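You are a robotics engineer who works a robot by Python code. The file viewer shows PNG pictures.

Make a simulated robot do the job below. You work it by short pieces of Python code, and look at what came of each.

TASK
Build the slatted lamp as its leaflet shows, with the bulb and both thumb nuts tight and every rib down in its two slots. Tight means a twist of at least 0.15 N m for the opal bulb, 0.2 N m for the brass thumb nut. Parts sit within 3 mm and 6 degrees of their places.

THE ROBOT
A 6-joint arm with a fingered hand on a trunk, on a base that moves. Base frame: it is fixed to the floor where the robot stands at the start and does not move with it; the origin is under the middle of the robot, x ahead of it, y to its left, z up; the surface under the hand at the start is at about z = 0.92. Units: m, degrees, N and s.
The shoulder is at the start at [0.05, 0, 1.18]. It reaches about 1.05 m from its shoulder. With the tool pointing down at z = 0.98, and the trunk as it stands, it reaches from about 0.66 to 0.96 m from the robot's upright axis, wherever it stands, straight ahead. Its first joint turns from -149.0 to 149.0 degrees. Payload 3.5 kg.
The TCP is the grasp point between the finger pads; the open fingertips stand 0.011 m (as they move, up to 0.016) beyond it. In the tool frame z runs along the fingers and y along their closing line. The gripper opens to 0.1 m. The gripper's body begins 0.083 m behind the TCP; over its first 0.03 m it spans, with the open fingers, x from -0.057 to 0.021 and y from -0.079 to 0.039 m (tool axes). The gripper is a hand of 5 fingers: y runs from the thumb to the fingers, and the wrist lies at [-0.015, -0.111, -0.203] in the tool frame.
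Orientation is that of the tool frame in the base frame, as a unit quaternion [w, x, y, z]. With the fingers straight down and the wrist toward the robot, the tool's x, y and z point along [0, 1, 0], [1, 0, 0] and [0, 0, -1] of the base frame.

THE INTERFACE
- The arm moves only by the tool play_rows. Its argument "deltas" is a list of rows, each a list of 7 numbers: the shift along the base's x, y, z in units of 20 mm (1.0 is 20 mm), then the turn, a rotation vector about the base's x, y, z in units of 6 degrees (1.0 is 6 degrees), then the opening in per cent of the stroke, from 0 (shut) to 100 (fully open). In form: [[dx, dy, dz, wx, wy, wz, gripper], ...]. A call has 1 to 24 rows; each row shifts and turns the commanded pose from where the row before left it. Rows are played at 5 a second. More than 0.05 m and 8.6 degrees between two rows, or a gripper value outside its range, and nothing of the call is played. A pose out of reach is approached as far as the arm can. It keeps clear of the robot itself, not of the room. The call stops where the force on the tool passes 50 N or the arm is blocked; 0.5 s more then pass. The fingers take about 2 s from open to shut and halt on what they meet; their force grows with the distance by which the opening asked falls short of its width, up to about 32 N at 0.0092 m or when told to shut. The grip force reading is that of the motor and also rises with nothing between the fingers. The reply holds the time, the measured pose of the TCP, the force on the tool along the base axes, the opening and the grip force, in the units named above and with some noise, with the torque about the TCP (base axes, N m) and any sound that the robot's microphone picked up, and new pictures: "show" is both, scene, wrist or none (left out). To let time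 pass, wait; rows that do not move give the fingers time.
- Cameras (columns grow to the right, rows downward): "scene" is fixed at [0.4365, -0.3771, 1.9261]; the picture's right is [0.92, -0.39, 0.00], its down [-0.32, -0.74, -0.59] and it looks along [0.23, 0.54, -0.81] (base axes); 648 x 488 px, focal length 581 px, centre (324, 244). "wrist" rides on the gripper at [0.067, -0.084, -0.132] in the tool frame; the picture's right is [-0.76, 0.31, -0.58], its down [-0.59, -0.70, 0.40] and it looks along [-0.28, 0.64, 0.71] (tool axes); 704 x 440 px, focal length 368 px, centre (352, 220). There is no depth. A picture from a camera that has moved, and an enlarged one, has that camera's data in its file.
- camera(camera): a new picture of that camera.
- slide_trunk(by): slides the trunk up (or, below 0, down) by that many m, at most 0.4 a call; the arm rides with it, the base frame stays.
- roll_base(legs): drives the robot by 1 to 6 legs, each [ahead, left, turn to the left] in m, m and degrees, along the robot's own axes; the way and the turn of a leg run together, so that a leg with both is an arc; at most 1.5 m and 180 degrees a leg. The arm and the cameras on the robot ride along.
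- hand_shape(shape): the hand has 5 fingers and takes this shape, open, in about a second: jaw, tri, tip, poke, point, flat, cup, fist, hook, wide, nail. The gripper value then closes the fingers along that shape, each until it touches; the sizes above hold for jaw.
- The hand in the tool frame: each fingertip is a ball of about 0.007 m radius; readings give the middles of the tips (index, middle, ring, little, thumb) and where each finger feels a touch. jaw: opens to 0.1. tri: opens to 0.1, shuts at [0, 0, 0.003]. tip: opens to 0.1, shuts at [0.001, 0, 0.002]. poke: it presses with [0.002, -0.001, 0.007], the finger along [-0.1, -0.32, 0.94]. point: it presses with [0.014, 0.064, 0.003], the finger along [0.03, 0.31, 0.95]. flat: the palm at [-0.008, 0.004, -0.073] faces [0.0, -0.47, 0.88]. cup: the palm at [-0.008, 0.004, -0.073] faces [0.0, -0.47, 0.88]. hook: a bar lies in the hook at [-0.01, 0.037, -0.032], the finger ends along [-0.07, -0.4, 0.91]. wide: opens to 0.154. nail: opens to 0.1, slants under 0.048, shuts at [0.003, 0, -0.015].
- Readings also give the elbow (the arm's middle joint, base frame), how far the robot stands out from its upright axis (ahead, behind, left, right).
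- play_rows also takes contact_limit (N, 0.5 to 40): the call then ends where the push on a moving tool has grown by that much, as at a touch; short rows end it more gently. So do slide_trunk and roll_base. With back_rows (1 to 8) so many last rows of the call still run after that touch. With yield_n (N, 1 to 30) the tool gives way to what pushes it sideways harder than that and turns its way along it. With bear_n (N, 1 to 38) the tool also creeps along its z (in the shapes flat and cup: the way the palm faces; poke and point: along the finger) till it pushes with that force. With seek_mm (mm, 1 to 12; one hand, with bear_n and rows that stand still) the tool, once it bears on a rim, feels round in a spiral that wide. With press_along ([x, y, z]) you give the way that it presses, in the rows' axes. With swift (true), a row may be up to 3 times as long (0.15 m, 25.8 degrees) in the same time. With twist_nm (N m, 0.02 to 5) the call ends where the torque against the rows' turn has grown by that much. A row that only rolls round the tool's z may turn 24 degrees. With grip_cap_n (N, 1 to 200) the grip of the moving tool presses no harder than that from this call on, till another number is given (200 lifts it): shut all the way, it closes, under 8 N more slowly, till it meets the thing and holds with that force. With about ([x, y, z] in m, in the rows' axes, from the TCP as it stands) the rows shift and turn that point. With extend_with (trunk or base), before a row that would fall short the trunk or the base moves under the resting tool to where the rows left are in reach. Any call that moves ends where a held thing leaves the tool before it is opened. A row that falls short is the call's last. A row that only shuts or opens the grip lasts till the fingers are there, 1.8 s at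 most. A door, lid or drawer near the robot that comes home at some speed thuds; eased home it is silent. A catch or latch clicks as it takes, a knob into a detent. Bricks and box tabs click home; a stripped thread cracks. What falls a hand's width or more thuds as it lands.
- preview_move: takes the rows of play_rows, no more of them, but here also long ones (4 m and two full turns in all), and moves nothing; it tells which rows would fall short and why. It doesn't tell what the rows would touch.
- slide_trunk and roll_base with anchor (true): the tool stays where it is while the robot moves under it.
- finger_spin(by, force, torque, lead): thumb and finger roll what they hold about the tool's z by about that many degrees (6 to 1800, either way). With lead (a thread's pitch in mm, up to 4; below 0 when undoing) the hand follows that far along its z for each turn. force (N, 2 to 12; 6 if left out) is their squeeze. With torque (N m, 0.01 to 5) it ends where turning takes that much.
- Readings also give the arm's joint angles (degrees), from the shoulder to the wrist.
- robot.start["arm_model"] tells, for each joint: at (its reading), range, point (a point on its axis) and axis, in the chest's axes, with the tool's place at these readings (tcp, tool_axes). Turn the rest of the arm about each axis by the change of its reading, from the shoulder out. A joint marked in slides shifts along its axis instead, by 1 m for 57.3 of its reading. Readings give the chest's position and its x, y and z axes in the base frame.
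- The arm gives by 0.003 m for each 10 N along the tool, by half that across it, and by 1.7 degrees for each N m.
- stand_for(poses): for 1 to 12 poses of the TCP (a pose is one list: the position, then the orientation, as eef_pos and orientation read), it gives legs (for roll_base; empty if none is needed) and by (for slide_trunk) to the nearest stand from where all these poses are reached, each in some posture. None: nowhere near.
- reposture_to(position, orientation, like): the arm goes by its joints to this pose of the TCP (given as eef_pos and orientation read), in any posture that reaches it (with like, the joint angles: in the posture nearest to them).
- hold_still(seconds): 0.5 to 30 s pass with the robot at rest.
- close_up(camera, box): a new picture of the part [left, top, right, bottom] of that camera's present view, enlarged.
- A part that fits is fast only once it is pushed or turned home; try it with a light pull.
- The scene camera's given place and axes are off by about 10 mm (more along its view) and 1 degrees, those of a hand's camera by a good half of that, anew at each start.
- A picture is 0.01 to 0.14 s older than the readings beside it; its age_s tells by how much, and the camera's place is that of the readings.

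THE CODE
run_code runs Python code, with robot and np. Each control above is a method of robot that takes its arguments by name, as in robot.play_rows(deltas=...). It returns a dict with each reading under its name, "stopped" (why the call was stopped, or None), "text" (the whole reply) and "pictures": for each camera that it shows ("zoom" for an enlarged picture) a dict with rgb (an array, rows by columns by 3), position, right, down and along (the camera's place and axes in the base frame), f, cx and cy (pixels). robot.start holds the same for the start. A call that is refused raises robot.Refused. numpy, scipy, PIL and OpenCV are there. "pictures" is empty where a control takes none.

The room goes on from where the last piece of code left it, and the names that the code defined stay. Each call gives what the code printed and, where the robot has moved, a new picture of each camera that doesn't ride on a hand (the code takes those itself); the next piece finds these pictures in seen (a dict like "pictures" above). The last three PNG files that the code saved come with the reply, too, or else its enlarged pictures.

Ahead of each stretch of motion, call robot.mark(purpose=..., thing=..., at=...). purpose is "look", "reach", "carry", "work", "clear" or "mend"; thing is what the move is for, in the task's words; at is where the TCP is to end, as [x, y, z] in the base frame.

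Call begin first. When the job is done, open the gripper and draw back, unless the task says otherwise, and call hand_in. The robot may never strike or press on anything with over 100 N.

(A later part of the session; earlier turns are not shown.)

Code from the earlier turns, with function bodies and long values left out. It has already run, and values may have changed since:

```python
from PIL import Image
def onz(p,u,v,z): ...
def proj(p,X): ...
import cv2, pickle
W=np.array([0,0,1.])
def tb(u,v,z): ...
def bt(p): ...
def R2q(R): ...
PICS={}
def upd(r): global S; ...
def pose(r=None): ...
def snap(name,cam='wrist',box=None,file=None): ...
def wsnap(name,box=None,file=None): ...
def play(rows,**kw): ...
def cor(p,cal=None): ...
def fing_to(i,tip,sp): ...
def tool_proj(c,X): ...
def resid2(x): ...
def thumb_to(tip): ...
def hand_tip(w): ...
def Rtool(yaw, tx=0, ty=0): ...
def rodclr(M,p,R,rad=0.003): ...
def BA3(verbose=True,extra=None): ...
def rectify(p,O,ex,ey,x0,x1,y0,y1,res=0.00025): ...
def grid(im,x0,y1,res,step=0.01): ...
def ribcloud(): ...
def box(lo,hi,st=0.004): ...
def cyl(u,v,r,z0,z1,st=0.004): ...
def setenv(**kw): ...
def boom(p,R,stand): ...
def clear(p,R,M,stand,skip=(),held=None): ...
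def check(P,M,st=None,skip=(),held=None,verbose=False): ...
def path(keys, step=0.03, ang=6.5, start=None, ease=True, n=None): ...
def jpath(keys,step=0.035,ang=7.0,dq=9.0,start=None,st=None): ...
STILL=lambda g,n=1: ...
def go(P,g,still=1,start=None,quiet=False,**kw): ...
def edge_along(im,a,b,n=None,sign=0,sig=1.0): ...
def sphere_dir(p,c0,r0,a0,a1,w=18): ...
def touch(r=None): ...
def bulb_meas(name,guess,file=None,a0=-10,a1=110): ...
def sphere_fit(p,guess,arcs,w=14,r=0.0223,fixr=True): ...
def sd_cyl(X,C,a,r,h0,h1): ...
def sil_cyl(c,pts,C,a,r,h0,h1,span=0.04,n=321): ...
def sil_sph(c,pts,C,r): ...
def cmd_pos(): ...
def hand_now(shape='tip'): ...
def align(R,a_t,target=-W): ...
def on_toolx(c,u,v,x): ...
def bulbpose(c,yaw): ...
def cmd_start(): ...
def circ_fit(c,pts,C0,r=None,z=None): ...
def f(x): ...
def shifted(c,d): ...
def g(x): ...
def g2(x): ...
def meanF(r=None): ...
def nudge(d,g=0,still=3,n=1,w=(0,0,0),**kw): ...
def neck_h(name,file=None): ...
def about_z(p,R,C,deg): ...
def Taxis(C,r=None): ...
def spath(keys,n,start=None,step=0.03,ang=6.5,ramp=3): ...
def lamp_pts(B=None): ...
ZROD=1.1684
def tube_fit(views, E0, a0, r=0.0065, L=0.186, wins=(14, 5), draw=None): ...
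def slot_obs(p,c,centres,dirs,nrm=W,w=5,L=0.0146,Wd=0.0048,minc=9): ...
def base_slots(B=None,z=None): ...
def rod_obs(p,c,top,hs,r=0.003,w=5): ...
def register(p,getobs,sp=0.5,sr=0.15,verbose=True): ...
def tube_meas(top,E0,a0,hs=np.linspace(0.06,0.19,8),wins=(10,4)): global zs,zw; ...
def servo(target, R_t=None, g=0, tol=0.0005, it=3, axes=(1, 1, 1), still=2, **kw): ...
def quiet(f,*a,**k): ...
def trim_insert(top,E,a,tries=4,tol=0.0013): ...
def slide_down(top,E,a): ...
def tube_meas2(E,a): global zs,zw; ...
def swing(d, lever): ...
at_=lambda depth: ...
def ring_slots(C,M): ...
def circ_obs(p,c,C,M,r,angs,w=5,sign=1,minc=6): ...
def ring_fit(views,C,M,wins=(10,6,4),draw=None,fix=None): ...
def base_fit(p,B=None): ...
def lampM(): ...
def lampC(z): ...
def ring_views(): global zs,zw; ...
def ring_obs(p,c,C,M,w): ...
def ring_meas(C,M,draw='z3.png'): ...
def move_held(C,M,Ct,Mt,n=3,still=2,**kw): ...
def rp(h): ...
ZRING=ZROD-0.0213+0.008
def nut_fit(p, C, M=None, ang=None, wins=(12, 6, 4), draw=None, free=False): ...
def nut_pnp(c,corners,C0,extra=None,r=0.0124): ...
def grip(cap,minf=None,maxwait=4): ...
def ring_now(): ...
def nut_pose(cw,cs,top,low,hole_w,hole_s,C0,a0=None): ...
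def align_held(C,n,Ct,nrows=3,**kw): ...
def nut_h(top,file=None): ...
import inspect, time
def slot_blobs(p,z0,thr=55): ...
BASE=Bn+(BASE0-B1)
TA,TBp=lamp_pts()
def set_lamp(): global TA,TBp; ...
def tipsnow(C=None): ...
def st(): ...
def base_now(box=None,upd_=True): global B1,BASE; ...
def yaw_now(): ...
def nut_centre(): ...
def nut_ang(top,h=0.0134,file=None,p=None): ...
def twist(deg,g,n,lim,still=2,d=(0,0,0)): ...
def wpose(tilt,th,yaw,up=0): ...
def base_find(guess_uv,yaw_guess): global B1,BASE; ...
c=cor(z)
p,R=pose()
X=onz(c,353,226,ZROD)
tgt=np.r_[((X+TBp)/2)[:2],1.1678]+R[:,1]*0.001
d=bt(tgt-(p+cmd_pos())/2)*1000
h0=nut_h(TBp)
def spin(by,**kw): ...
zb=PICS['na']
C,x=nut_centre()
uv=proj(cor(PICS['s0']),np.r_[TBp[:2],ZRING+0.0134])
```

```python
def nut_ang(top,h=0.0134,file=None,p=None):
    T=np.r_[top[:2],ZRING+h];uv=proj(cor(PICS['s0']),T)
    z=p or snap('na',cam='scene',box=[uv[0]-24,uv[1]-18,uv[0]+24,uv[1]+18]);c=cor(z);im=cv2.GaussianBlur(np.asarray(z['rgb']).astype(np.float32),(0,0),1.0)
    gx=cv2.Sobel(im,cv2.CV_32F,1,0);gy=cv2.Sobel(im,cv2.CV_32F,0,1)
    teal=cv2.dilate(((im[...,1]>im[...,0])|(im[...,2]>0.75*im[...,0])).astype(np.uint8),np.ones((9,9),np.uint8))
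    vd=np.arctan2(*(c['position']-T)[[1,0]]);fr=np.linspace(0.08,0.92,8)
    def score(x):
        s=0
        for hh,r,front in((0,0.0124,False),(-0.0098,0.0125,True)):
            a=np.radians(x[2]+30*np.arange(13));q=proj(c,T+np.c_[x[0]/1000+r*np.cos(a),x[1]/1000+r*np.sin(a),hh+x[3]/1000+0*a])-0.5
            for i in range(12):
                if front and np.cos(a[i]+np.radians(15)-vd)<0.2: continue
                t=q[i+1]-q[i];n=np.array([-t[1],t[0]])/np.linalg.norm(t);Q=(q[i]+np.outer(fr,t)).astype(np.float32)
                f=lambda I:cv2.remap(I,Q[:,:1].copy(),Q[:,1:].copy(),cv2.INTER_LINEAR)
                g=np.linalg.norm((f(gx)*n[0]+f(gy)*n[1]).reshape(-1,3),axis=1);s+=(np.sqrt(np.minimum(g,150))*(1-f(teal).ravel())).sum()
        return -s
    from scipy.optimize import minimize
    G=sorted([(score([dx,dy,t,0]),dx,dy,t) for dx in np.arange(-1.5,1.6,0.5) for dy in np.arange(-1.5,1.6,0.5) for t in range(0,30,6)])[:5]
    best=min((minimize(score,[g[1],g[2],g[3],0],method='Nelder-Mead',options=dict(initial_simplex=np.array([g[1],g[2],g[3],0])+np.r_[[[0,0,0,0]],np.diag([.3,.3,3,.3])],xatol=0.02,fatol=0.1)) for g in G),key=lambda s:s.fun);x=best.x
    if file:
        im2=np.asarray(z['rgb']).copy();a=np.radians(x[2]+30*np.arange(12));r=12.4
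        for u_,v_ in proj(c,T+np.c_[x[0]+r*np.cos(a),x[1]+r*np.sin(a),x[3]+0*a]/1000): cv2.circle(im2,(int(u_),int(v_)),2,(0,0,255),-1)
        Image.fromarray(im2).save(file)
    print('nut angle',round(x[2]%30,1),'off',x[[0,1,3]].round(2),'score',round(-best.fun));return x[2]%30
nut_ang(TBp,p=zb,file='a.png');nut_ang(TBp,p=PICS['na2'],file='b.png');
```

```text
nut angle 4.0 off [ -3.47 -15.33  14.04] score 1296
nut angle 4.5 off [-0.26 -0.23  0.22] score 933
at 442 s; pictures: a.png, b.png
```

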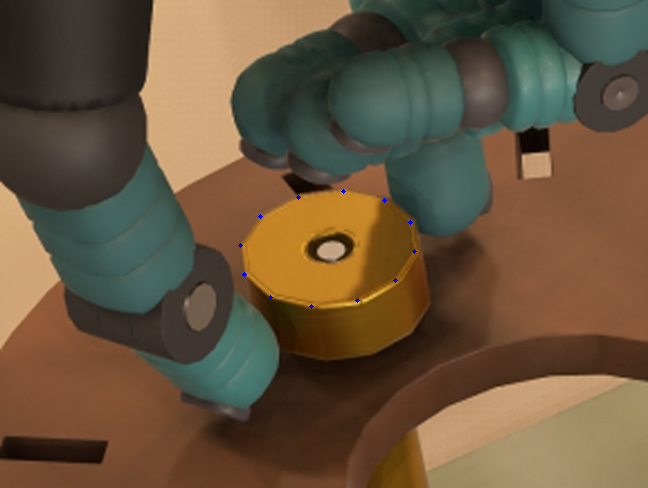

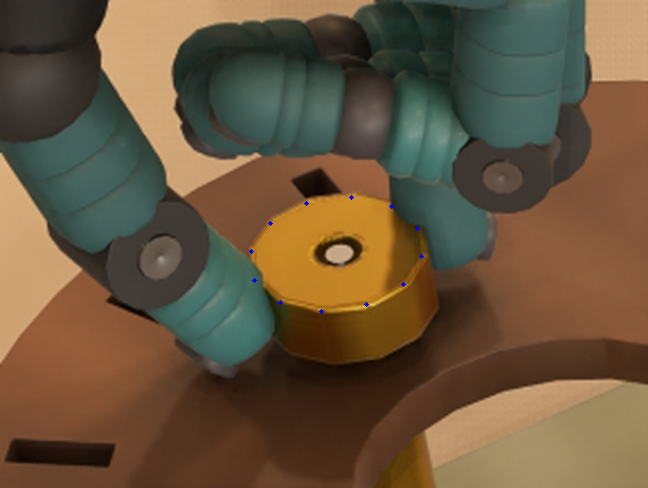

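```python
r=play(STILL(10,1));st()
r=twist(-20,10,5,0.24,still=0)
a1=nut_ang(TBp,file='a.png');base_now();
```

```text
t 443.4 None at [0.6683 0.4051 1.1666] F [ 1.  -0.5  0.5] T [0.01 0.04 0.04] w 0.0165 gf 11.4 ['touch: [[0.0015, 0.0101, 0.003], -, -, -, [-0.0002, -0.0139, 0.0032]]']
t 445.3 None at [0.6678 0.4067 1.1671] F [ 3.4  5.2 -0.7] T [ 0.04 -0.03  0.06] w 0.0127 gf 15.8 ['touch: [[0.0006, 0.0092, 0.0034], -, -, -, [0.0041, -0.0114, 0.0014]]']
yaw -23.6 Taxis 0.069 centre [-3.4698 -2.0888]
nut angle 25.0 off [-1.17 -0.82 -0.  ] score 1027
base [671.71 364.16 961.32  73.01  17.14] 110 0.26
at 446 s; pictures: scene, a.png
```

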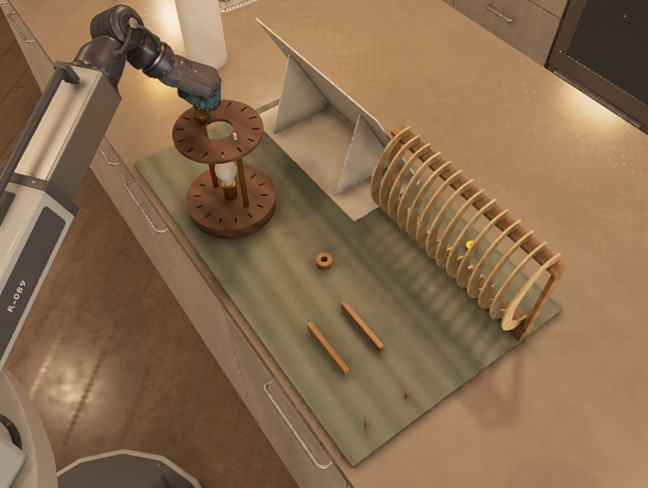

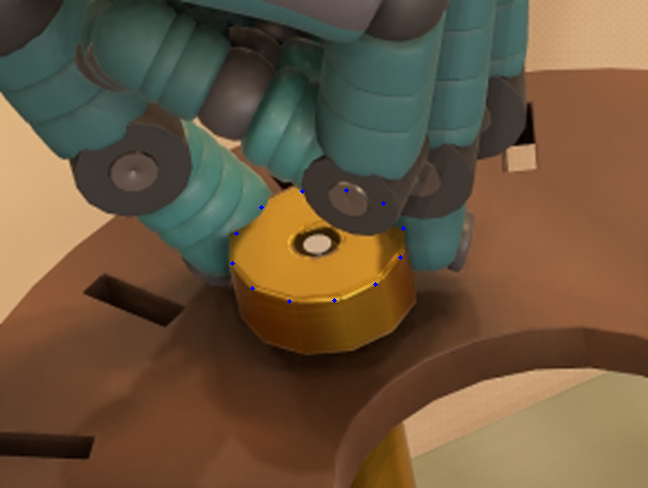

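```python
st()
r=play(STILL(32,1)+STILL(32,1));st()
base_find(BASE[:2]/1000,BASE[4]);tipsnow()
a1=nut_ang(TBp,file='a.png');print(nut_h(TBp))
```

```text
t 445.3 None at [0.6678 0.4067 1.1671] F [ 3.4  5.2 -0.7] T [ 0.04 -0.03  0.06] w 0.0127 gf 15.8 ['touch: [[0.0006, 0.0092, 0.0034], -, -, -, [0.0041, -0.0114, 0.0014]]']
t 448.7 None at [0.6697 0.4065 1.1681] F [4.1 1.9 3.6] T [-0.   -0.02  0.01] w 0.0282 gf 0.0 []
2 [0.6688 0.3639] 12.701264526551084
[654.564  393.5376 961.3197  73.0114 -13.0127] 120 0.24166753467255714
[654.5056 393.7361 961.3197  73.0114 -12.9745] [0.6441 0.3485 1.1684] [0.6649 0.439  1.1684]
tips [[26.2, -42.0, 9.5], [-10.3, -35.5, 45.5], [-17.1, -22.5, 9.4]]
nut angle 22.5 off [0.22 1.58 0.52] score 165
22.85
at 449 s; pictures: scene, a.png
```

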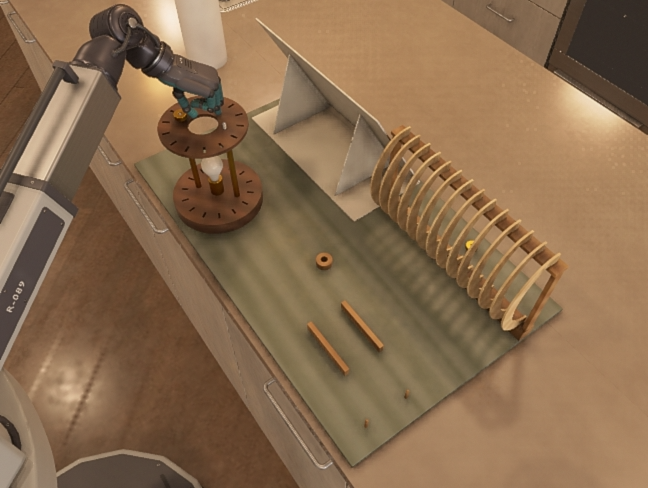

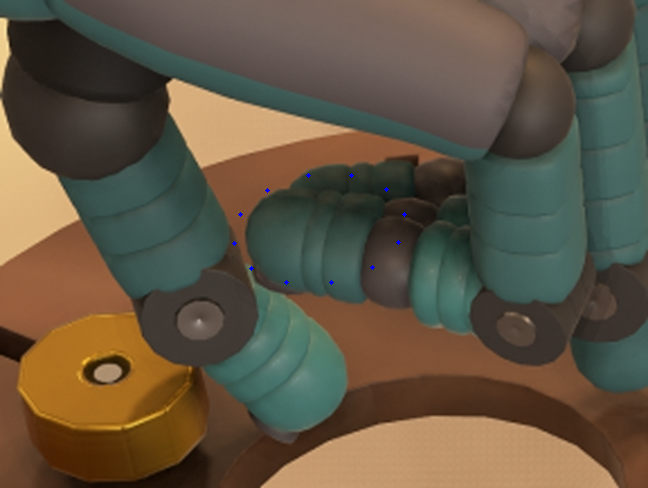

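```python
p,R=pose()
robot.mark(purpose='mend',thing='lamp base',at=list(map(float,p+W*0.03)))
r=go([(p+W*0.004+R[:,1]*0.003,R),(p+W*0.012+R[:,1]*0.005,R),(p+W*0.022+R[:,1]*0.005,R),(p+W*0.028+R[:,1]*0.005,R)],32,still=2);st()
base_find(np.array([0.6545,0.3935]),38);tipsnow()
a1=nut_ang(TBp,file='b.png');print(nut_h(TBp))
z=snap('w',file='w.png')
```

```text
t 450.1 stop None at [0.6727 0.404  1.1943] err mm [-1.6 -0.5 -1.8] deg [0.3  0.41 0.16] F [0.1 0.7 0.6] w 0.0283 gf 0.1
t 450.1 None at [0.6727 0.404  1.1943] F [ 0.1 -0.1  0.3] T [-0.01 -0.03 -0.02] w 0.0283 gf 0.1 []
12 [0.6546 0.3935] 38.43542459701482
[654.5715 393.5375 961.3197  73.0114  38.4205] 120 0.25197865177701495
[654.5131 393.736  961.3197  73.0114  38.4588] [0.6834 0.3574 1.1684] [0.6257 0.4301 1.1684]
tips [[68.4, -35.6, 35.5], [32.1, -29.4, 71.8], [25.0, -16.3, 35.8]]
nut angle 26.6 off [-0.16  0.33  0.12] score 1254
13.6
at 450 s; pictures: scene, a.png, b.png, w.png
```

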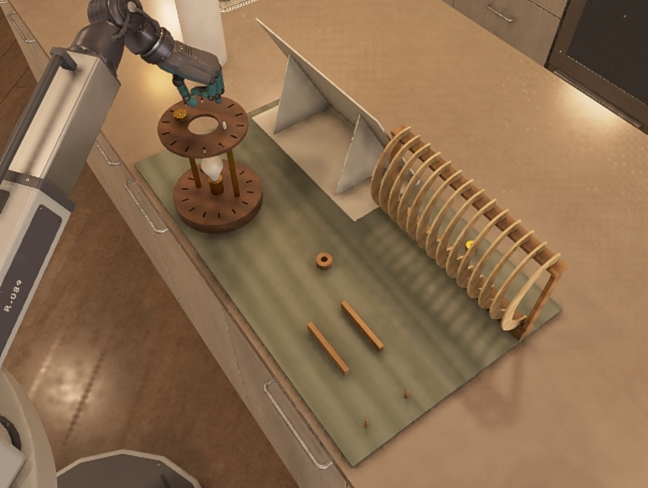

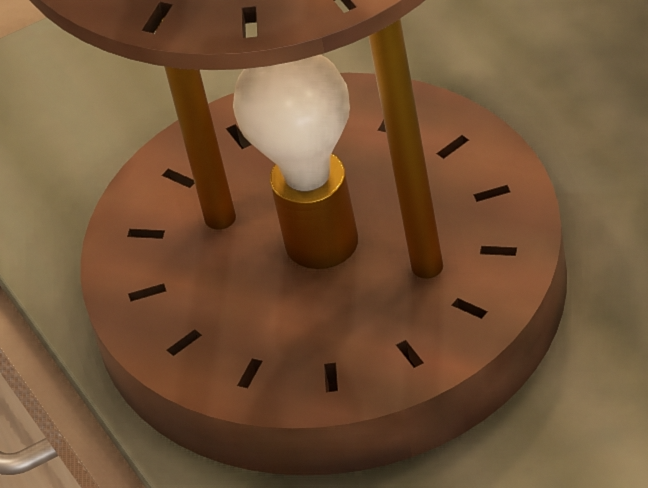

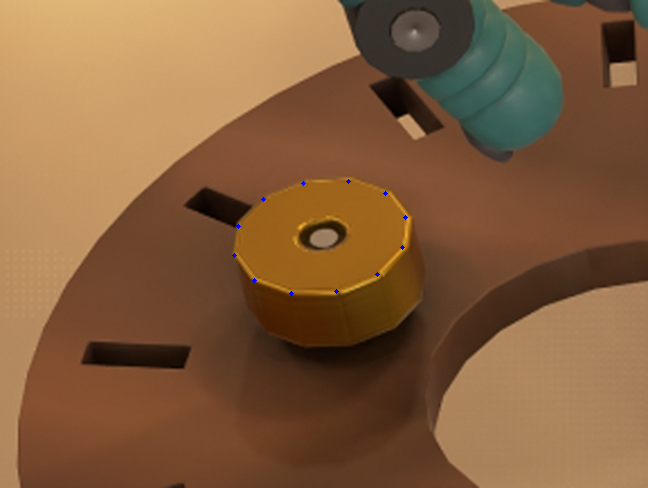

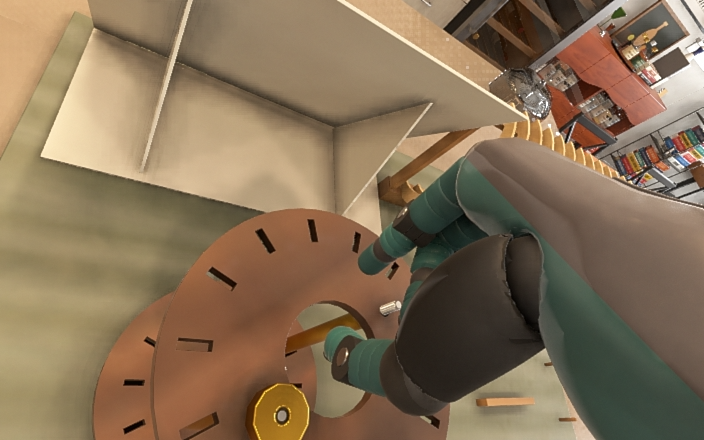

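```python
p,R=pose();R1=Rtool(30);G=np.r_[TBp[:2],1.1682]
P=path([(G+W*0.025,R1)],step=0.02,ang=8.2)
check(P,hand_now('tip'))
robot.mark(purpose='reach',thing='brass thumb nut',at=list(map(float,G)))
r=go(P,45,still=0,start=cmd_start())
r=upd(robot.hand_shape(shape='tri'))
r=go([(G+W*h,R1) for h in (0.024,0.022,0.019,0.016,0.013,0.010)],31,still=2,start=P[-1]);tipsnow();print(bt(cmd_pos()),bt(G));touch()
z=wsnap('wz',[308,279,388,329],'w.png') if False else snap('wz',box=[308,279,388,329],file='w.png');c=cor(z);print(proj(c,np.r_[TBp[:2],ZROD]))
```

```text
n 8 qmin [-37.1 109.3   7.2 -30.  -86.9   3.2] qmax [-33.1 110.9  10.2  -2.1 -74.   52.4] dq 8.2 clear (0.0148, 'nutB', 't2') at 3
t 452.1 stop None at [0.625  0.4294 1.192 ] err mm [-0.7 -0.6 -1.2] deg [-0.02 -0.41 -0.1 ] F [0.3 0.  0.3] w 0.0348 gf 0.0
t 456.5 stop None at [0.6235 0.4306 1.1768] err mm [-2.2  0.5 -1.4] deg [ 0.12 -0.23 -0.36] F [ 0.3 -0.3  0.2] w 0.0312 gf 0.2
tips [[13.5, 18.7, 17.1], [22.2, 3.9, 18.9], [-21.7, -10.6, 18.7]]
[0.6252 0.4302 1.1781] [0.6257 0.4301 1.1682]
['mean force: [0.39, -0.25, 0.02]', 'ft_torque: [0.01, 0.01, 0.0]', 'fingertips: [[0.0081, 0.0226, 0.0047], [-0.0091, 0.0229, 0.0029], [-0.0246, -0.0168, -0.0408], [-0.0332, -0.0153, -0.0492], [0.0, -0.0225, 0.0029]]']
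[394.0608 187.2654]
at 457 s; pictures: scene, w.png
```

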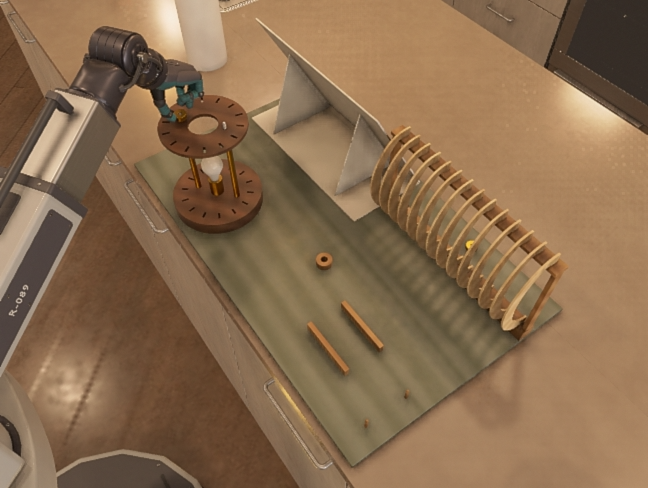

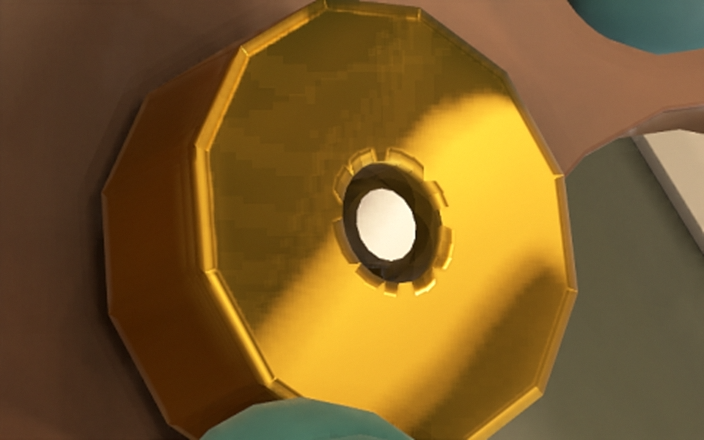

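```python
p,R=pose();X=onz(c,386,224,ZROD);print(bt(X-p)*1000,bt(TBp-p)*1000)
rel=0.6*(X-p)+0.4*(TBp-cmd_pos());d=bt(rel+R@np.array([0.0005,0.001,0]))*1000;d[2]=-9.3;print(d)
a0=nut_ang(TBp)-BASE[4]
r=nudge(d,g=31,still=1,n=3)
robot.mark(purpose='work',thing='brass thumb nut',at=list(map(float,pose()[0])))
r=play(STILL(18,1));st();C,x=nut_centre();print('centre',x)
e=x-np.array([-0.5,-1.0]);dd=bt(pose()[1]@np.r_[e,0]) if np.linalg.norm(e)>1.2 else np.zeros(3);dd[2]=0
r=play([list(map(float,np.r_[tb(*dd)/20,0,0,0,12]))]+STILL(12,1));st();C,x=nut_centre();print('centre',x)
if abs(x[0])<3 and np.linalg.norm(meanF()[:2])<4:
    r=twist(-24,12,3,0.24,still=0)
r=play(STILL(29,1));st()
base_now();a1=nut_ang(TBp,file='a.png')-BASE[4];print('turned',(a1-a0+25)%30-25);tipsnow()
```

```text
[ 0.3964 -1.8617 -8.4   ] [ 2.1841 -0.4995 -8.4   ]
[ 1.0468 -0.2202 -9.3   ]
nut angle 25.3 off [ 0.49 -0.01  0.16] score 1037
t 457.7 None moved [ 3.8 -0.2 -7.1] at [0.6273 0.4304 1.1697] F [ 0.5  0.2 -0.5] T [ 0.    0.   -0.02] w 0.0312 gf 0.1
t 459.0 None at [0.626  0.4298 1.1676] F [-2.1 -0.9 -0.1] T [-0.03  0.01 -0.01] w 0.021 gf 14.8 ['touch: [[0.0047, 0.0096, 0.0036], [-0.0072, 0.0097, 0.0026], -, -, [-0.001, -0.0134, 0.0017]]']
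centre [-1.314  -1.0218]
t 459.9 None at [0.626  0.4299 1.1681] F [-4.3 -1.7 -0.1] T [-0.02  0.   -0.03] w 0.0155 gf 17.3 ['touch: [[0.0048, 0.0098, 0.0026], [-0.0071, 0.0103, 0.0034], -, -, [0.0003, -0.0132, 0.0019]]']
centre [-1.402  -0.7385]
t 462.2 None at [0.6261 0.4297 1.1677] F [-0.5 -0.3  0.4] T [ 0.01  0.04 -0.01] w 0.0287 gf 0.1 []
base [654.61 393.57 961.32  73.01  38.42] 120 0.25
nut angle 28.2 off [ -1.5  -13.23  11.17] score 1114
turned 2.864812799567538
tips [[15.0, 17.4, 8.6], [23.1, 2.6, 8.9], [-19.8, -12.1, 10.2]]
at 462 s; pictures: scene, a.png
```

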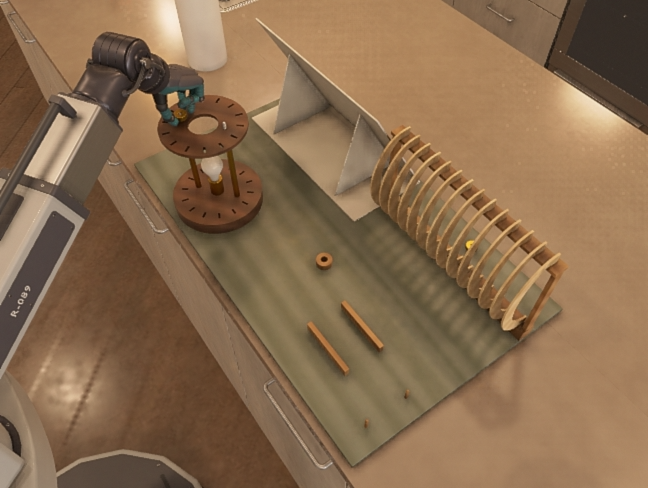

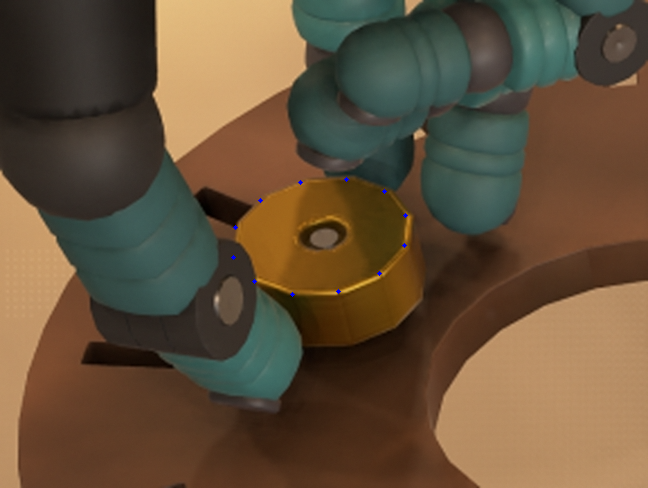

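```python
src=inspect.getsource(nut_ang).replace("return -s","return -s+60*x[3]**2");exec(src)
a0=nut_ang(TBp)-BASE[4]
R=pose()[1];dd=R@np.array([-0.4,-1.6,0]);dd[2]=0
r=play([list(map(float,np.r_[dd/20,0,0,0,12]))]+STILL(12,3));st();C,x=nut_centre();print('centre',x)
if abs(x[0])<3 and np.linalg.norm(meanF()[:2])<6:
    r=twist(-24,12,3,0.24,still=0)
r=play(STILL(29,1));st()
base_now();a1=nut_ang(TBp,file='a.png')-BASE[4];print('turned',(a1-a0+27)%30-27);tipsnow()
```

```text
nut angle 28.0 off [-0.05  0.23  0.14] score 1038
t 463.6 None at [0.6246 0.4285 1.1684] F [-0.3  0.1  0.2] T [-0.01 -0.03 -0.02] w 0.0137 gf 12.3 ['touch: [[0.0061, 0.0098, 0.0039], [-0.006, 0.0107, 0.0029], -, -, [-0.0005, -0.0131, 0.0034]]']
centre [-0.6479 -0.4865]
t 464.8 None at [0.625  0.4264 1.1675] F [ 0.5 -1.9  0.4] T [0.   0.01 0.04] w 0.0139 gf 15.0 ['touch: [[0.0091, 0.0098, 0.0046], [-0.0064, 0.0086, 0.0029], -, -, [-0.0026, -0.0118, 0.0024]]']
yaw 5.8 Taxis 0.04 centre [ 1.872  -0.2348]
t 466.3 None at [0.6261 0.4291 1.1685] F [ 0.7 -1.  -0.2] T [-0.03 -0.03  0.01] w 0.0285 gf 0.0 []
base [654.62 393.57 961.32  73.01  38.41] 120 0.25
nut angle 26.8 off [-0.19  0.2   0.2 ] score 1182
turned -1.1152125400075832
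tips [[21.1, 10.2, 9.2], [22.5, -6.1, 9.8], [-22.9, -2.2, 10.2]]
at 466 s; pictures: scene, a.png
```

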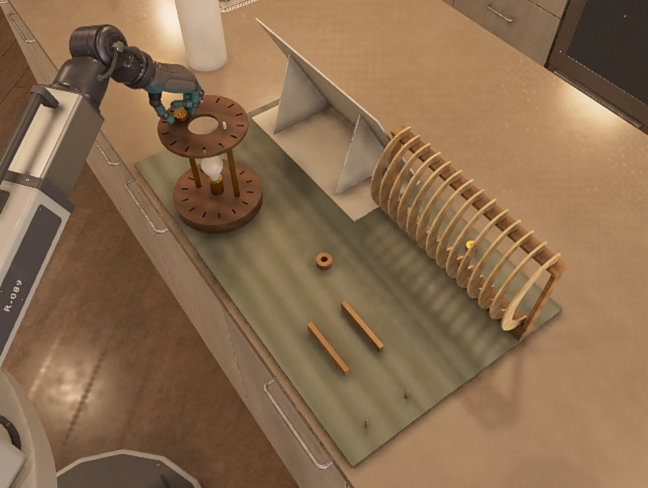

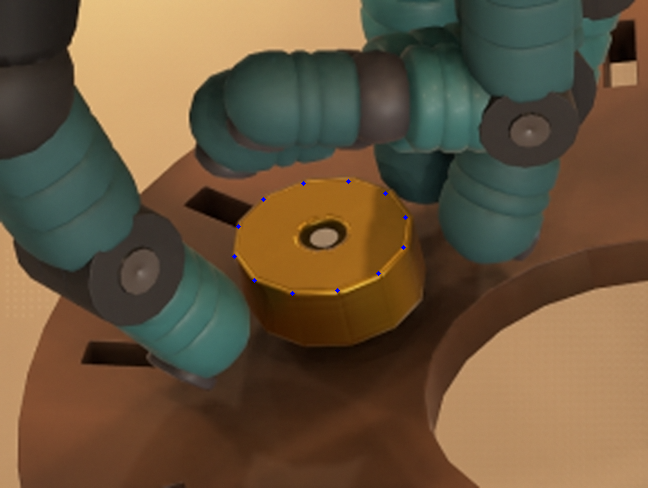

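```python
c0=cmd_start();R1=Rtool(15);G=np.r_[TBp[:2],1.1680]+R1[:,1]*0.001
robot.mark(purpose='reach',thing='brass thumb nut',at=list(map(float,G)))
r=go([(G+W*0.007,Rtool(8)),(G+W*0.016,Rtool(12)),(G+W*0.020,R1)],33,still=0,start=c0)
r=upd(robot.hand_shape(shape='tip'))
r=go([(G+W*h,R1) for h in (0.019,0.017,0.015,0.013,0.011,0.009)],30,still=2,start=(G+W*0.020,R1));tipsnow();print(bt(cmd_pos()),bt(G));touch()
z=snap('wz',box=[308,279,388,329],file='w.png');c=cor(z);print(proj(c,np.r_[TBp[:2],ZROD]))
```

```text
t 467.3 stop None at [0.6264 0.4286 1.188 ] err mm [-0.3 -1.8  0. ] deg [-0.24  0.08  0.03] F [ 0.7 -0.7 -0.2] w 0.0317 gf 0.0
t 471.6 stop None at [0.625  0.4301 1.1761] err mm [-1.7 -0.2 -0.9] deg [-0.16 -0.    0.03] F [0.1 1.5 0.7] w 0.032 gf 0.2
tips [[19.9, 5.3, 16.6], [-9.2, -12.0, 53.5], [-22.2, -6.0, 18.4]]
[0.6266 0.4308 1.1769] [0.6267 0.4304 1.168 ]
['mean force: [-0.14, -0.13, 0.16]', 'ft_torque: [-0.02, 0.0, -0.02]', 'fingertips: [[-0.0002, 0.0213, 0.0044], [-0.0095, -0.0113, -0.0325], [-0.0235, -0.0162, -0.0411], [-0.0318, -0.0157, -0.0488], [-0.0002, -0.0223, 0.0026]]']
[385.5016 185.0555]
at 472 s; pictures: scene, w.png
```

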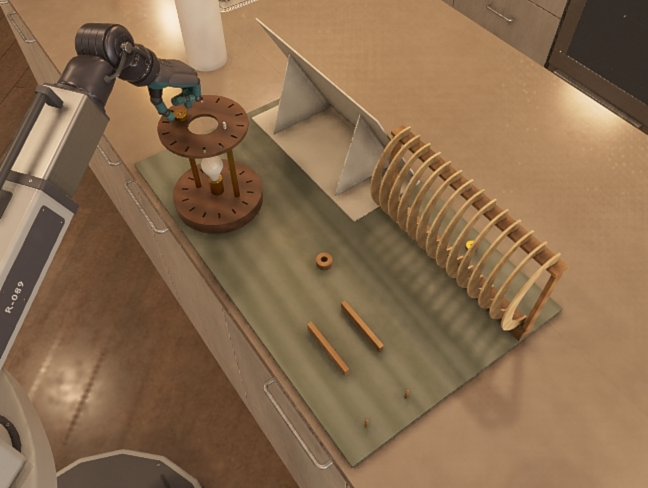

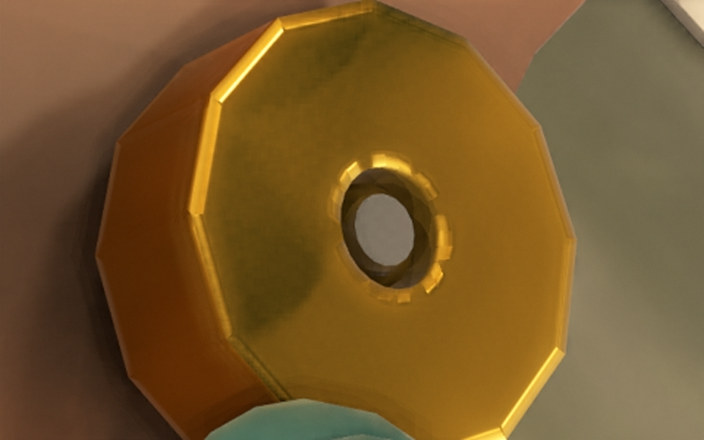

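```python
p,R=pose();X=onz(c,384,229,ZROD);print((R.T@(X-p)*1000).round(1),(R.T@(TBp+tb(-0.0008,-0.0018,0)-p)*1000).round(1))
rel=0.5*(X-p)+0.5*(TBp+tb(-0.0008,-0.0018,0)-(p+cmd_pos())/2);d=bt(rel+R@np.array([0.0002,0.0008,0]))*1000;d[2]=-8.6;print(d)
a0=nut_ang(TBp)-BASE[4]
r=nudge(d,g=30,still=2,n=3);tipsnow()
z=snap('wz',box=[318,262,398,312],file='w.png');c=cor(z);print(proj(c,X))
```

```text
[-1.  -1.7  7.7] [-1.7 -0.6  7.7]
[-0.3931 -1.3953 -8.6   ]
nut angle 27.3 off [-0.1   0.33  0.04] score 1022
t 472.7 None moved [ 0.9 -2.  -8.4] at [0.6259 0.4281 1.1677] F [ 0.2 -0.4  0.1] T [0.03 0.01 0.02] w 0.032 gf 0.1
tips [[20.8, 3.3, 8.2], [-8.3, -14.0, 45.1], [-21.3, -8.0, 10.0]]
[362.7319 333.9897]
at 473 s; pictures: scene, w.png
```

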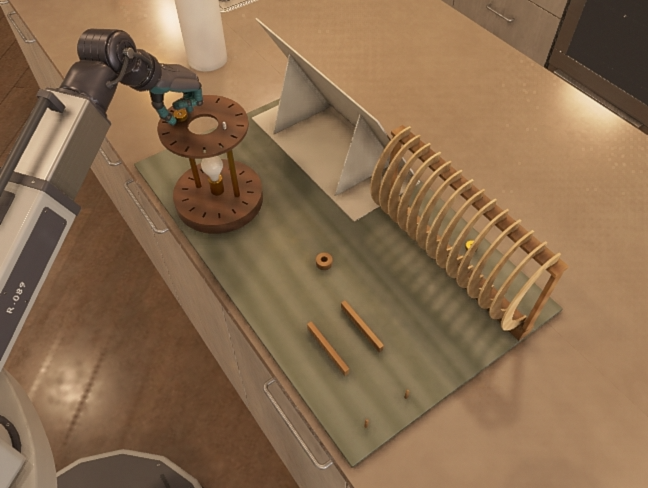

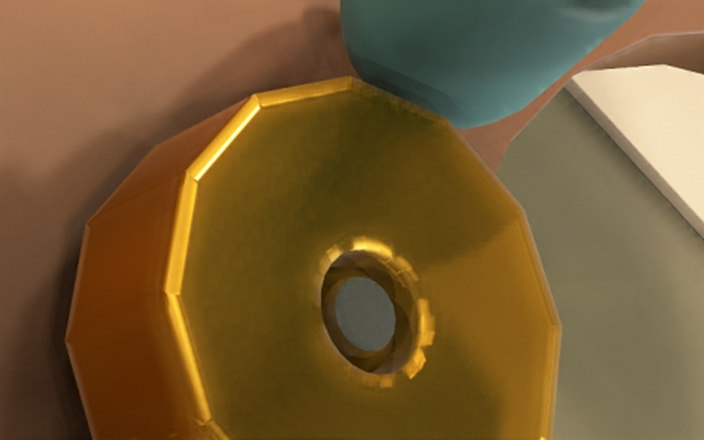

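```python
p,R=pose();X=onz(c,364,314,ZROD);print((R.T@(X-p)*1000).round(1))
robot.mark(purpose='work',thing='brass thumb nut',at=list(map(float,p)))
r=spin(110,force=11)
base_now();a1=nut_ang(TBp,file='a.png')-BASE[4];print('turned',(a1-a0+27)%30-27,nut_h(TBp));tipsnow()
```

```text
[ 1.5 -1.  -0.7]
['time: 480.3', 'mean force: [0.36, -0.32, -0.02]', 'width: 0.0256', 'fingers rolled: 52.0', 'strokes: 2', 'stopped: it turns too hard, or the strokes slip, at about 0.26 N m'] [0.6258 0.4281 1.1678]
base [654.45 393.57 961.32  73.01  38.44] 120 0.25
nut angle 11.4 off [-0.3   0.4  -0.07] score 1096
turned -15.926641004504024 13.6
tips [[19.6, 3.5, 8.4], [-10.9, -14.0, 50.5], [-21.9, -7.1, 9.9]]
at 480 s; pictures: scene, a.png
```

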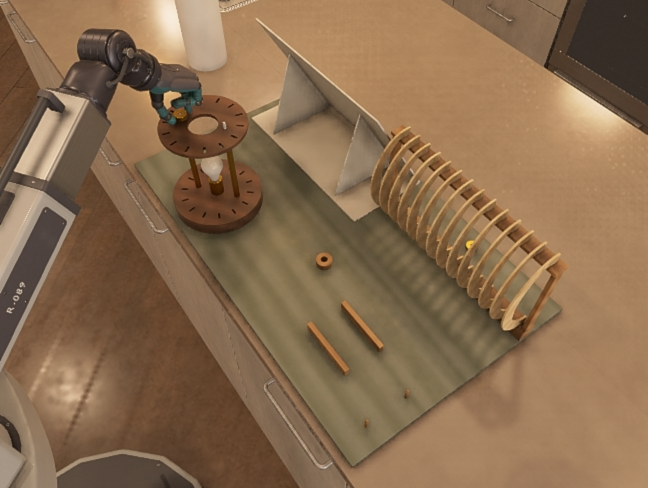

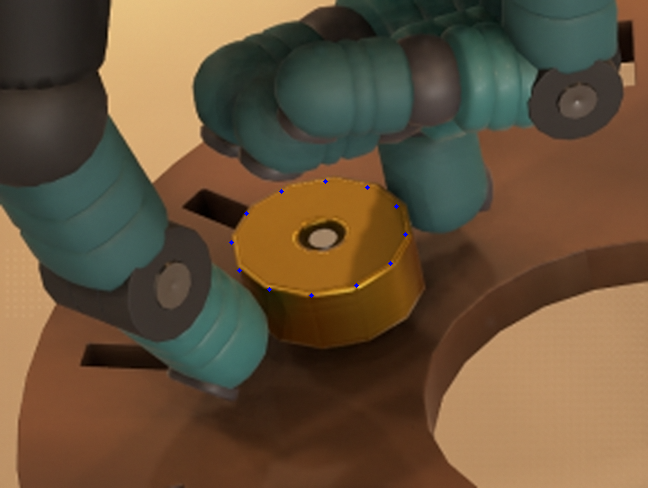

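```python
a0=a1
r=spin(70,force=12)
base_now();a1=nut_ang(TBp,file='a.png')-BASE[4];print('turned',(a1-a0+27)%30-27,nut_h(TBp));tipsnow()
print(r['text'])
```

```text
['time: 487.4', 'mean force: [-0.2, -1.14, -0.26]', 'width: 0.0346', 'fingers rolled: 49.0', 'strokes: 2', 'stopped: it turns too hard, or the strokes slip, at about 0.26 N m'] [0.6259 0.4281 1.1678]
base [654.07 393.73 961.32  73.01  38.24] 120 0.25
nut angle 6.8 off [-0.12  0.23  0.1 ] score 1063
turned -4.353436654580488 13.6
tips [[20.5, 5.9, 9.7], [-9.8, -13.7, 51.4], [-20.5, -10.4, 9.4]]
time: 487.4
eef_pos: [0.5213, 0.5507, 1.1678]
orientation: [0.001, 0.521, 0.854, -0.002]
contact_force: [-0.1, 0.3, 0.3]
mean force: [-0.2, -1.14, -0.26]
ft_torque: [0.0, 0.01, 0.02]
width: 0.0346
grip_force: 0.0
shape: tip
fingertips: [[0.0027, 0.0213, 0.0029], [-0.0085, -0.0131, -0.0386], [-0.0235, -0.0177, -0.0446], [-0.0317, -0.0165, -0.0541], [-0.0024, -0.0225, 0.0034]]
joint angles: [-35.8, 108.6, 0.0, 6.9, -13.0, -74.1, 20.7]
elbow: [0.3678, 0.413, 1.339]
trunk travel left (down, up): [-0.675, 0.035]
robot x, y, heading: [-0.0019, 0.0458, 12.5]
stands out: [0.659, 0.327, 0.435, 0.31]
chest position: [0.0022, 0.0524, 1.1793]
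chest axes: [[0.9766, 0.2152, 0.0008], [-0.2152, 0.9766, -0.0014], [-0.0011, 0.0012, 1.0]]
stops so far: 1, the hardest at 59 N
fingers rolled: 49.0
strokes: 2
stopped: it turns too hard, or the strokes slip, at about 0.26 N m
at 487 s; pictures: scene, a.png
```

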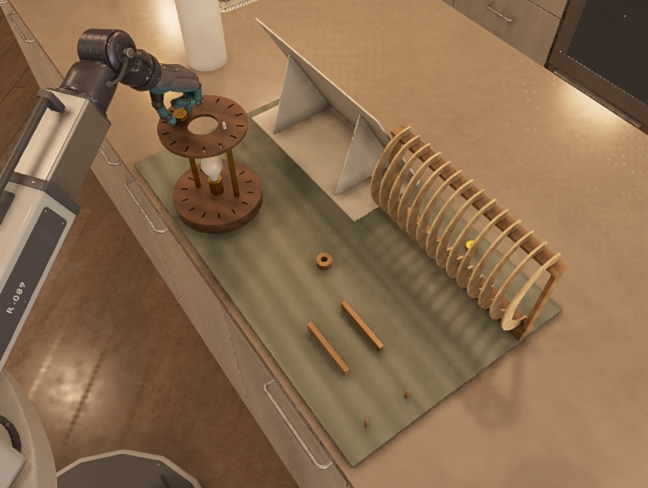

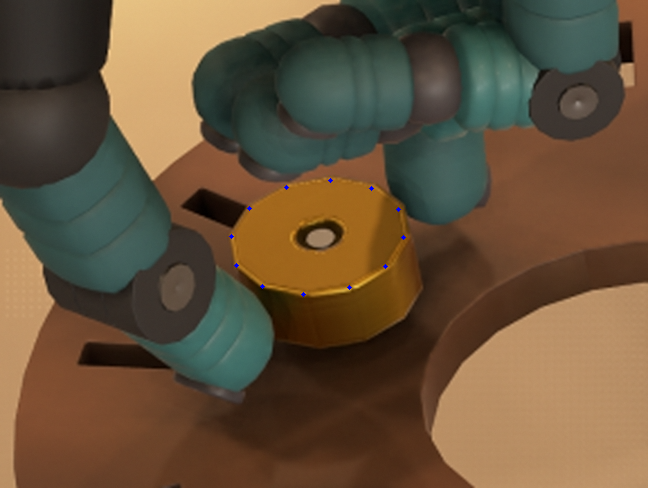

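```python
keys=[k for k in PICS if k[0]=='w' and k[1:].isdigit() and np.asarray(PICS[k]['rgb']).shape[:2]==(440,704) and abs(PICS[k]['f']-368)<5]
print([(k,bt(np.array(PICS[k]['position'])).round(2).tolist(),round(float(np.degrees(np.arctan2(*bt(np.array(PICS[k]['along']))[[1,0]])))),round(float(np.degrees(np.arcsin(PICS[k]['along'][2]))))) for k in keys])
def sheet(keys,file,cols=3,sc=0.7):
    ims=[]
    for k in keys:
        im=cv2.resize(np.asarray(PICS[k]['rgb']),None,fx=sc,fy=sc,interpolation=cv2.INTER_AREA).copy();cv2.putText(im,k,(5,20),0,0.7,(255,0,0),2);ims.append(im)
    while len(ims)%cols: ims.append(ims[0]*0)
    Image.fromarray(np.concatenate([np.concatenate(ims[i:i+cols],1) for i in range(0,len(ims),cols)])).save(file)
sheet(keys[:12],'a.png');sheet(keys[12:24],'b.png');sheet(keys[24:36],'c.png')
```

```text
[('w0', [0.49, -0.4, 1.4], -36, -45), ('w1', [0.72, -0.24, 1.4], -24, -45), ('w2', [0.84, -0.1, 1.45], -20, -62), ('w3', [0.96, 0.14, 1.49], 75, -89), ('w4', [0.96, 0.29, 1.5], 154, -77), ('w5', [0.96, 0.29, 1.5], 155, -77), ('w6', [0.82, 0.29, 1.5], 155, -77), ('w7', [0.62, 0.28, 1.3], -32, -14), ('w8', [0.63, 0.23, 1.14], -40, -18), ('w9', [0.64, 0.23, 1.07], -39, -17), ('w26', [0.53, -0.14, 1.28], -29, -46), ('w32', [0.6, 0.34, 1.38], -20, -46), ('w33', [0.65, -0.03, 1.14], -29, -54)]
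Traceback (most recent call last):
  File "code160", line 9, in <module>
    sheet(keys[:12],'a.png');sheet(keys[12:24],'b.png');sheet(keys[24:36],'c.png')
                                                        ~~~~~^^^^^^^^^^^^^^^^^^^^^
  File "code160", line 8, in sheet
    Image.fromarray(np.concatenate([np.concatenate(ims[i:i+cols],1) for i in range(0,len(ims),cols)])).save(file)
                    ~~~~~~~~~~~~~~^^^^^^^^^^^^^^^^^^^^^^^^^^^^^^^^^^^^^^^^^^^^^^^^^^^^^^^^^^^^^^^^^^^
ValueError: need at least one array to concatenate
at 487 s; pictures: a.png, b.png
```

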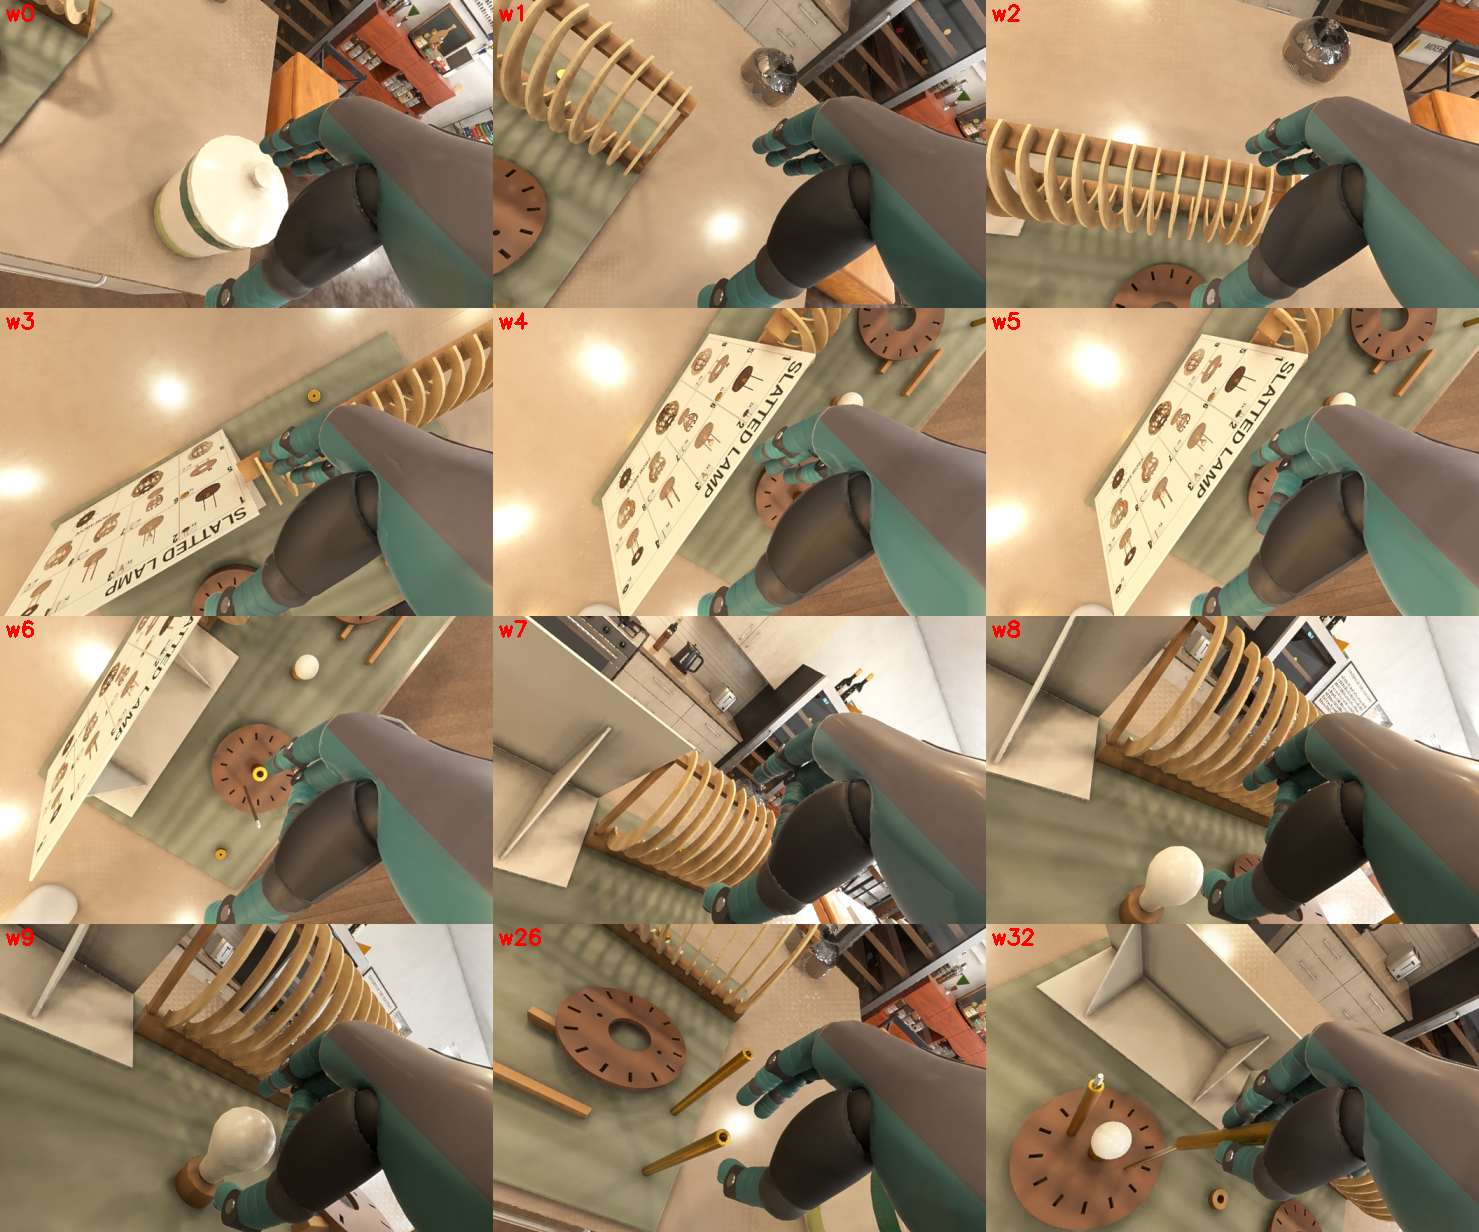

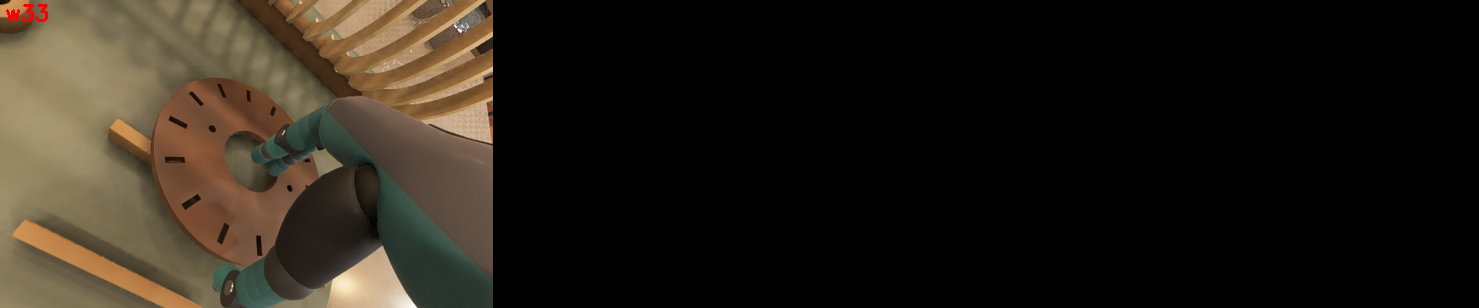

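```python
def sf(poses):
    r=robot.stand_for(poses=[list(map(float,p))+list(map(float,R2q(R))) for p,R in poses]);return r
def legs_end(legs):
    x,y,h=S['robot x, y, heading']
    for a,l,t in legs:
        hr=np.radians(h);tr=np.radians(t)
        x+=a*np.cos(hr)-l*np.sin(hr);y+=a*np.sin(hr)+l*np.cos(hr);h+=t
    return bt(np.array([x,y,0]))[:2].round(3),round(h-12.2,1)
N2=tb(1.0206,-0.0329,0.945)
for yaw,tx in [(180,0),(180,20),(150,10),(-150,10),(90,0),(90,25),(120,20),(-90,20)]:
    try:
        r=sf([(N2,Rtool(yaw,tx))]);print(yaw,tx,r.get('legs'),r.get('by'),legs_end(r['legs']) if r.get('legs') else None)
    except Exception as e: print(yaw,tx,e)
print(r['text'])
```

```text
180 0 None None None
180 20 None None None
150 10 None None None
-150 10 None None None
90 0 None None None
90 25 None None None
120 20 None None None
-90 20 None None None
legs: None
by: None
at 487 s; pictures: scene
```

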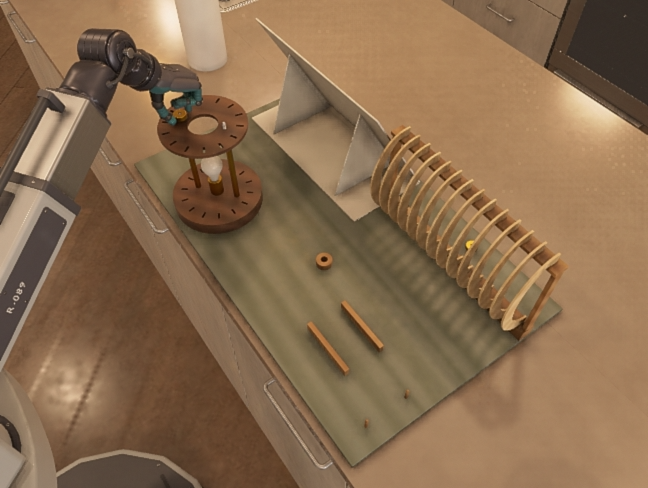

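```python
def floorgrid(p,file,z=0,us=np.arange(-2,4.01,0.5),vs=np.arange(-4,5.01,0.5),sc=2,level=True):
    c=cor(p);im=cv2.resize(np.asarray(p['rgb']),None,fx=sc,fy=sc,interpolation=cv2.INTER_CUBIC).copy()
    def pl(X,col):
        ok=(X-c['position'])@c['along']>0.15;q=proj(c,X)*sc
        for i in range(len(X)-1):
            if ok[i] and ok[i+1] and abs(q[i:i+2]).max()<5000 and i%2==0: cv2.line(im,tuple(map(int,q[i])),tuple(map(int,q[i+1])),col,1)
    for u in us: pl(np.array([tb(u,v,z) for v in np.arange(vs[0],vs[-1],0.05)]),(0,255,255))
    for v in vs: pl(np.array([tb(u,v,z) for u in np.arange(us[0],us[-1],0.05)]),(255,255,0))
    for u in us:
        for v in vs:
            X=tb(u,v,z)
            if (X-c['position'])@c['along']>0.15:
                q=proj(c,X)*sc
                if 0<q[0]<im.shape[1] and 0<q[1]<im.shape[0]: cv2.putText(im,f'{u:g},{v:g}',(int(q[0]),int(q[1])),0,0.45,(255,0,255),1)
    if level:
        r=np.array(c['right']);d=np.array(c['down']);ang=np.degrees(np.arctan2(-r[2],-d[2]))
        im=np.asarray(Image.fromarray(im).rotate(-ang,expand=True,resample=Image.BICUBIC))
    Image.fromarray(im).save(file)
floorgrid(PICS['w0'],'a.png');floorgrid(PICS['w2'],'b.png');floorgrid(PICS['s0'],'c.png',z=0.925,level=False)
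```

```text
at 487 s; pictures: a.png, b.png, c.png
```

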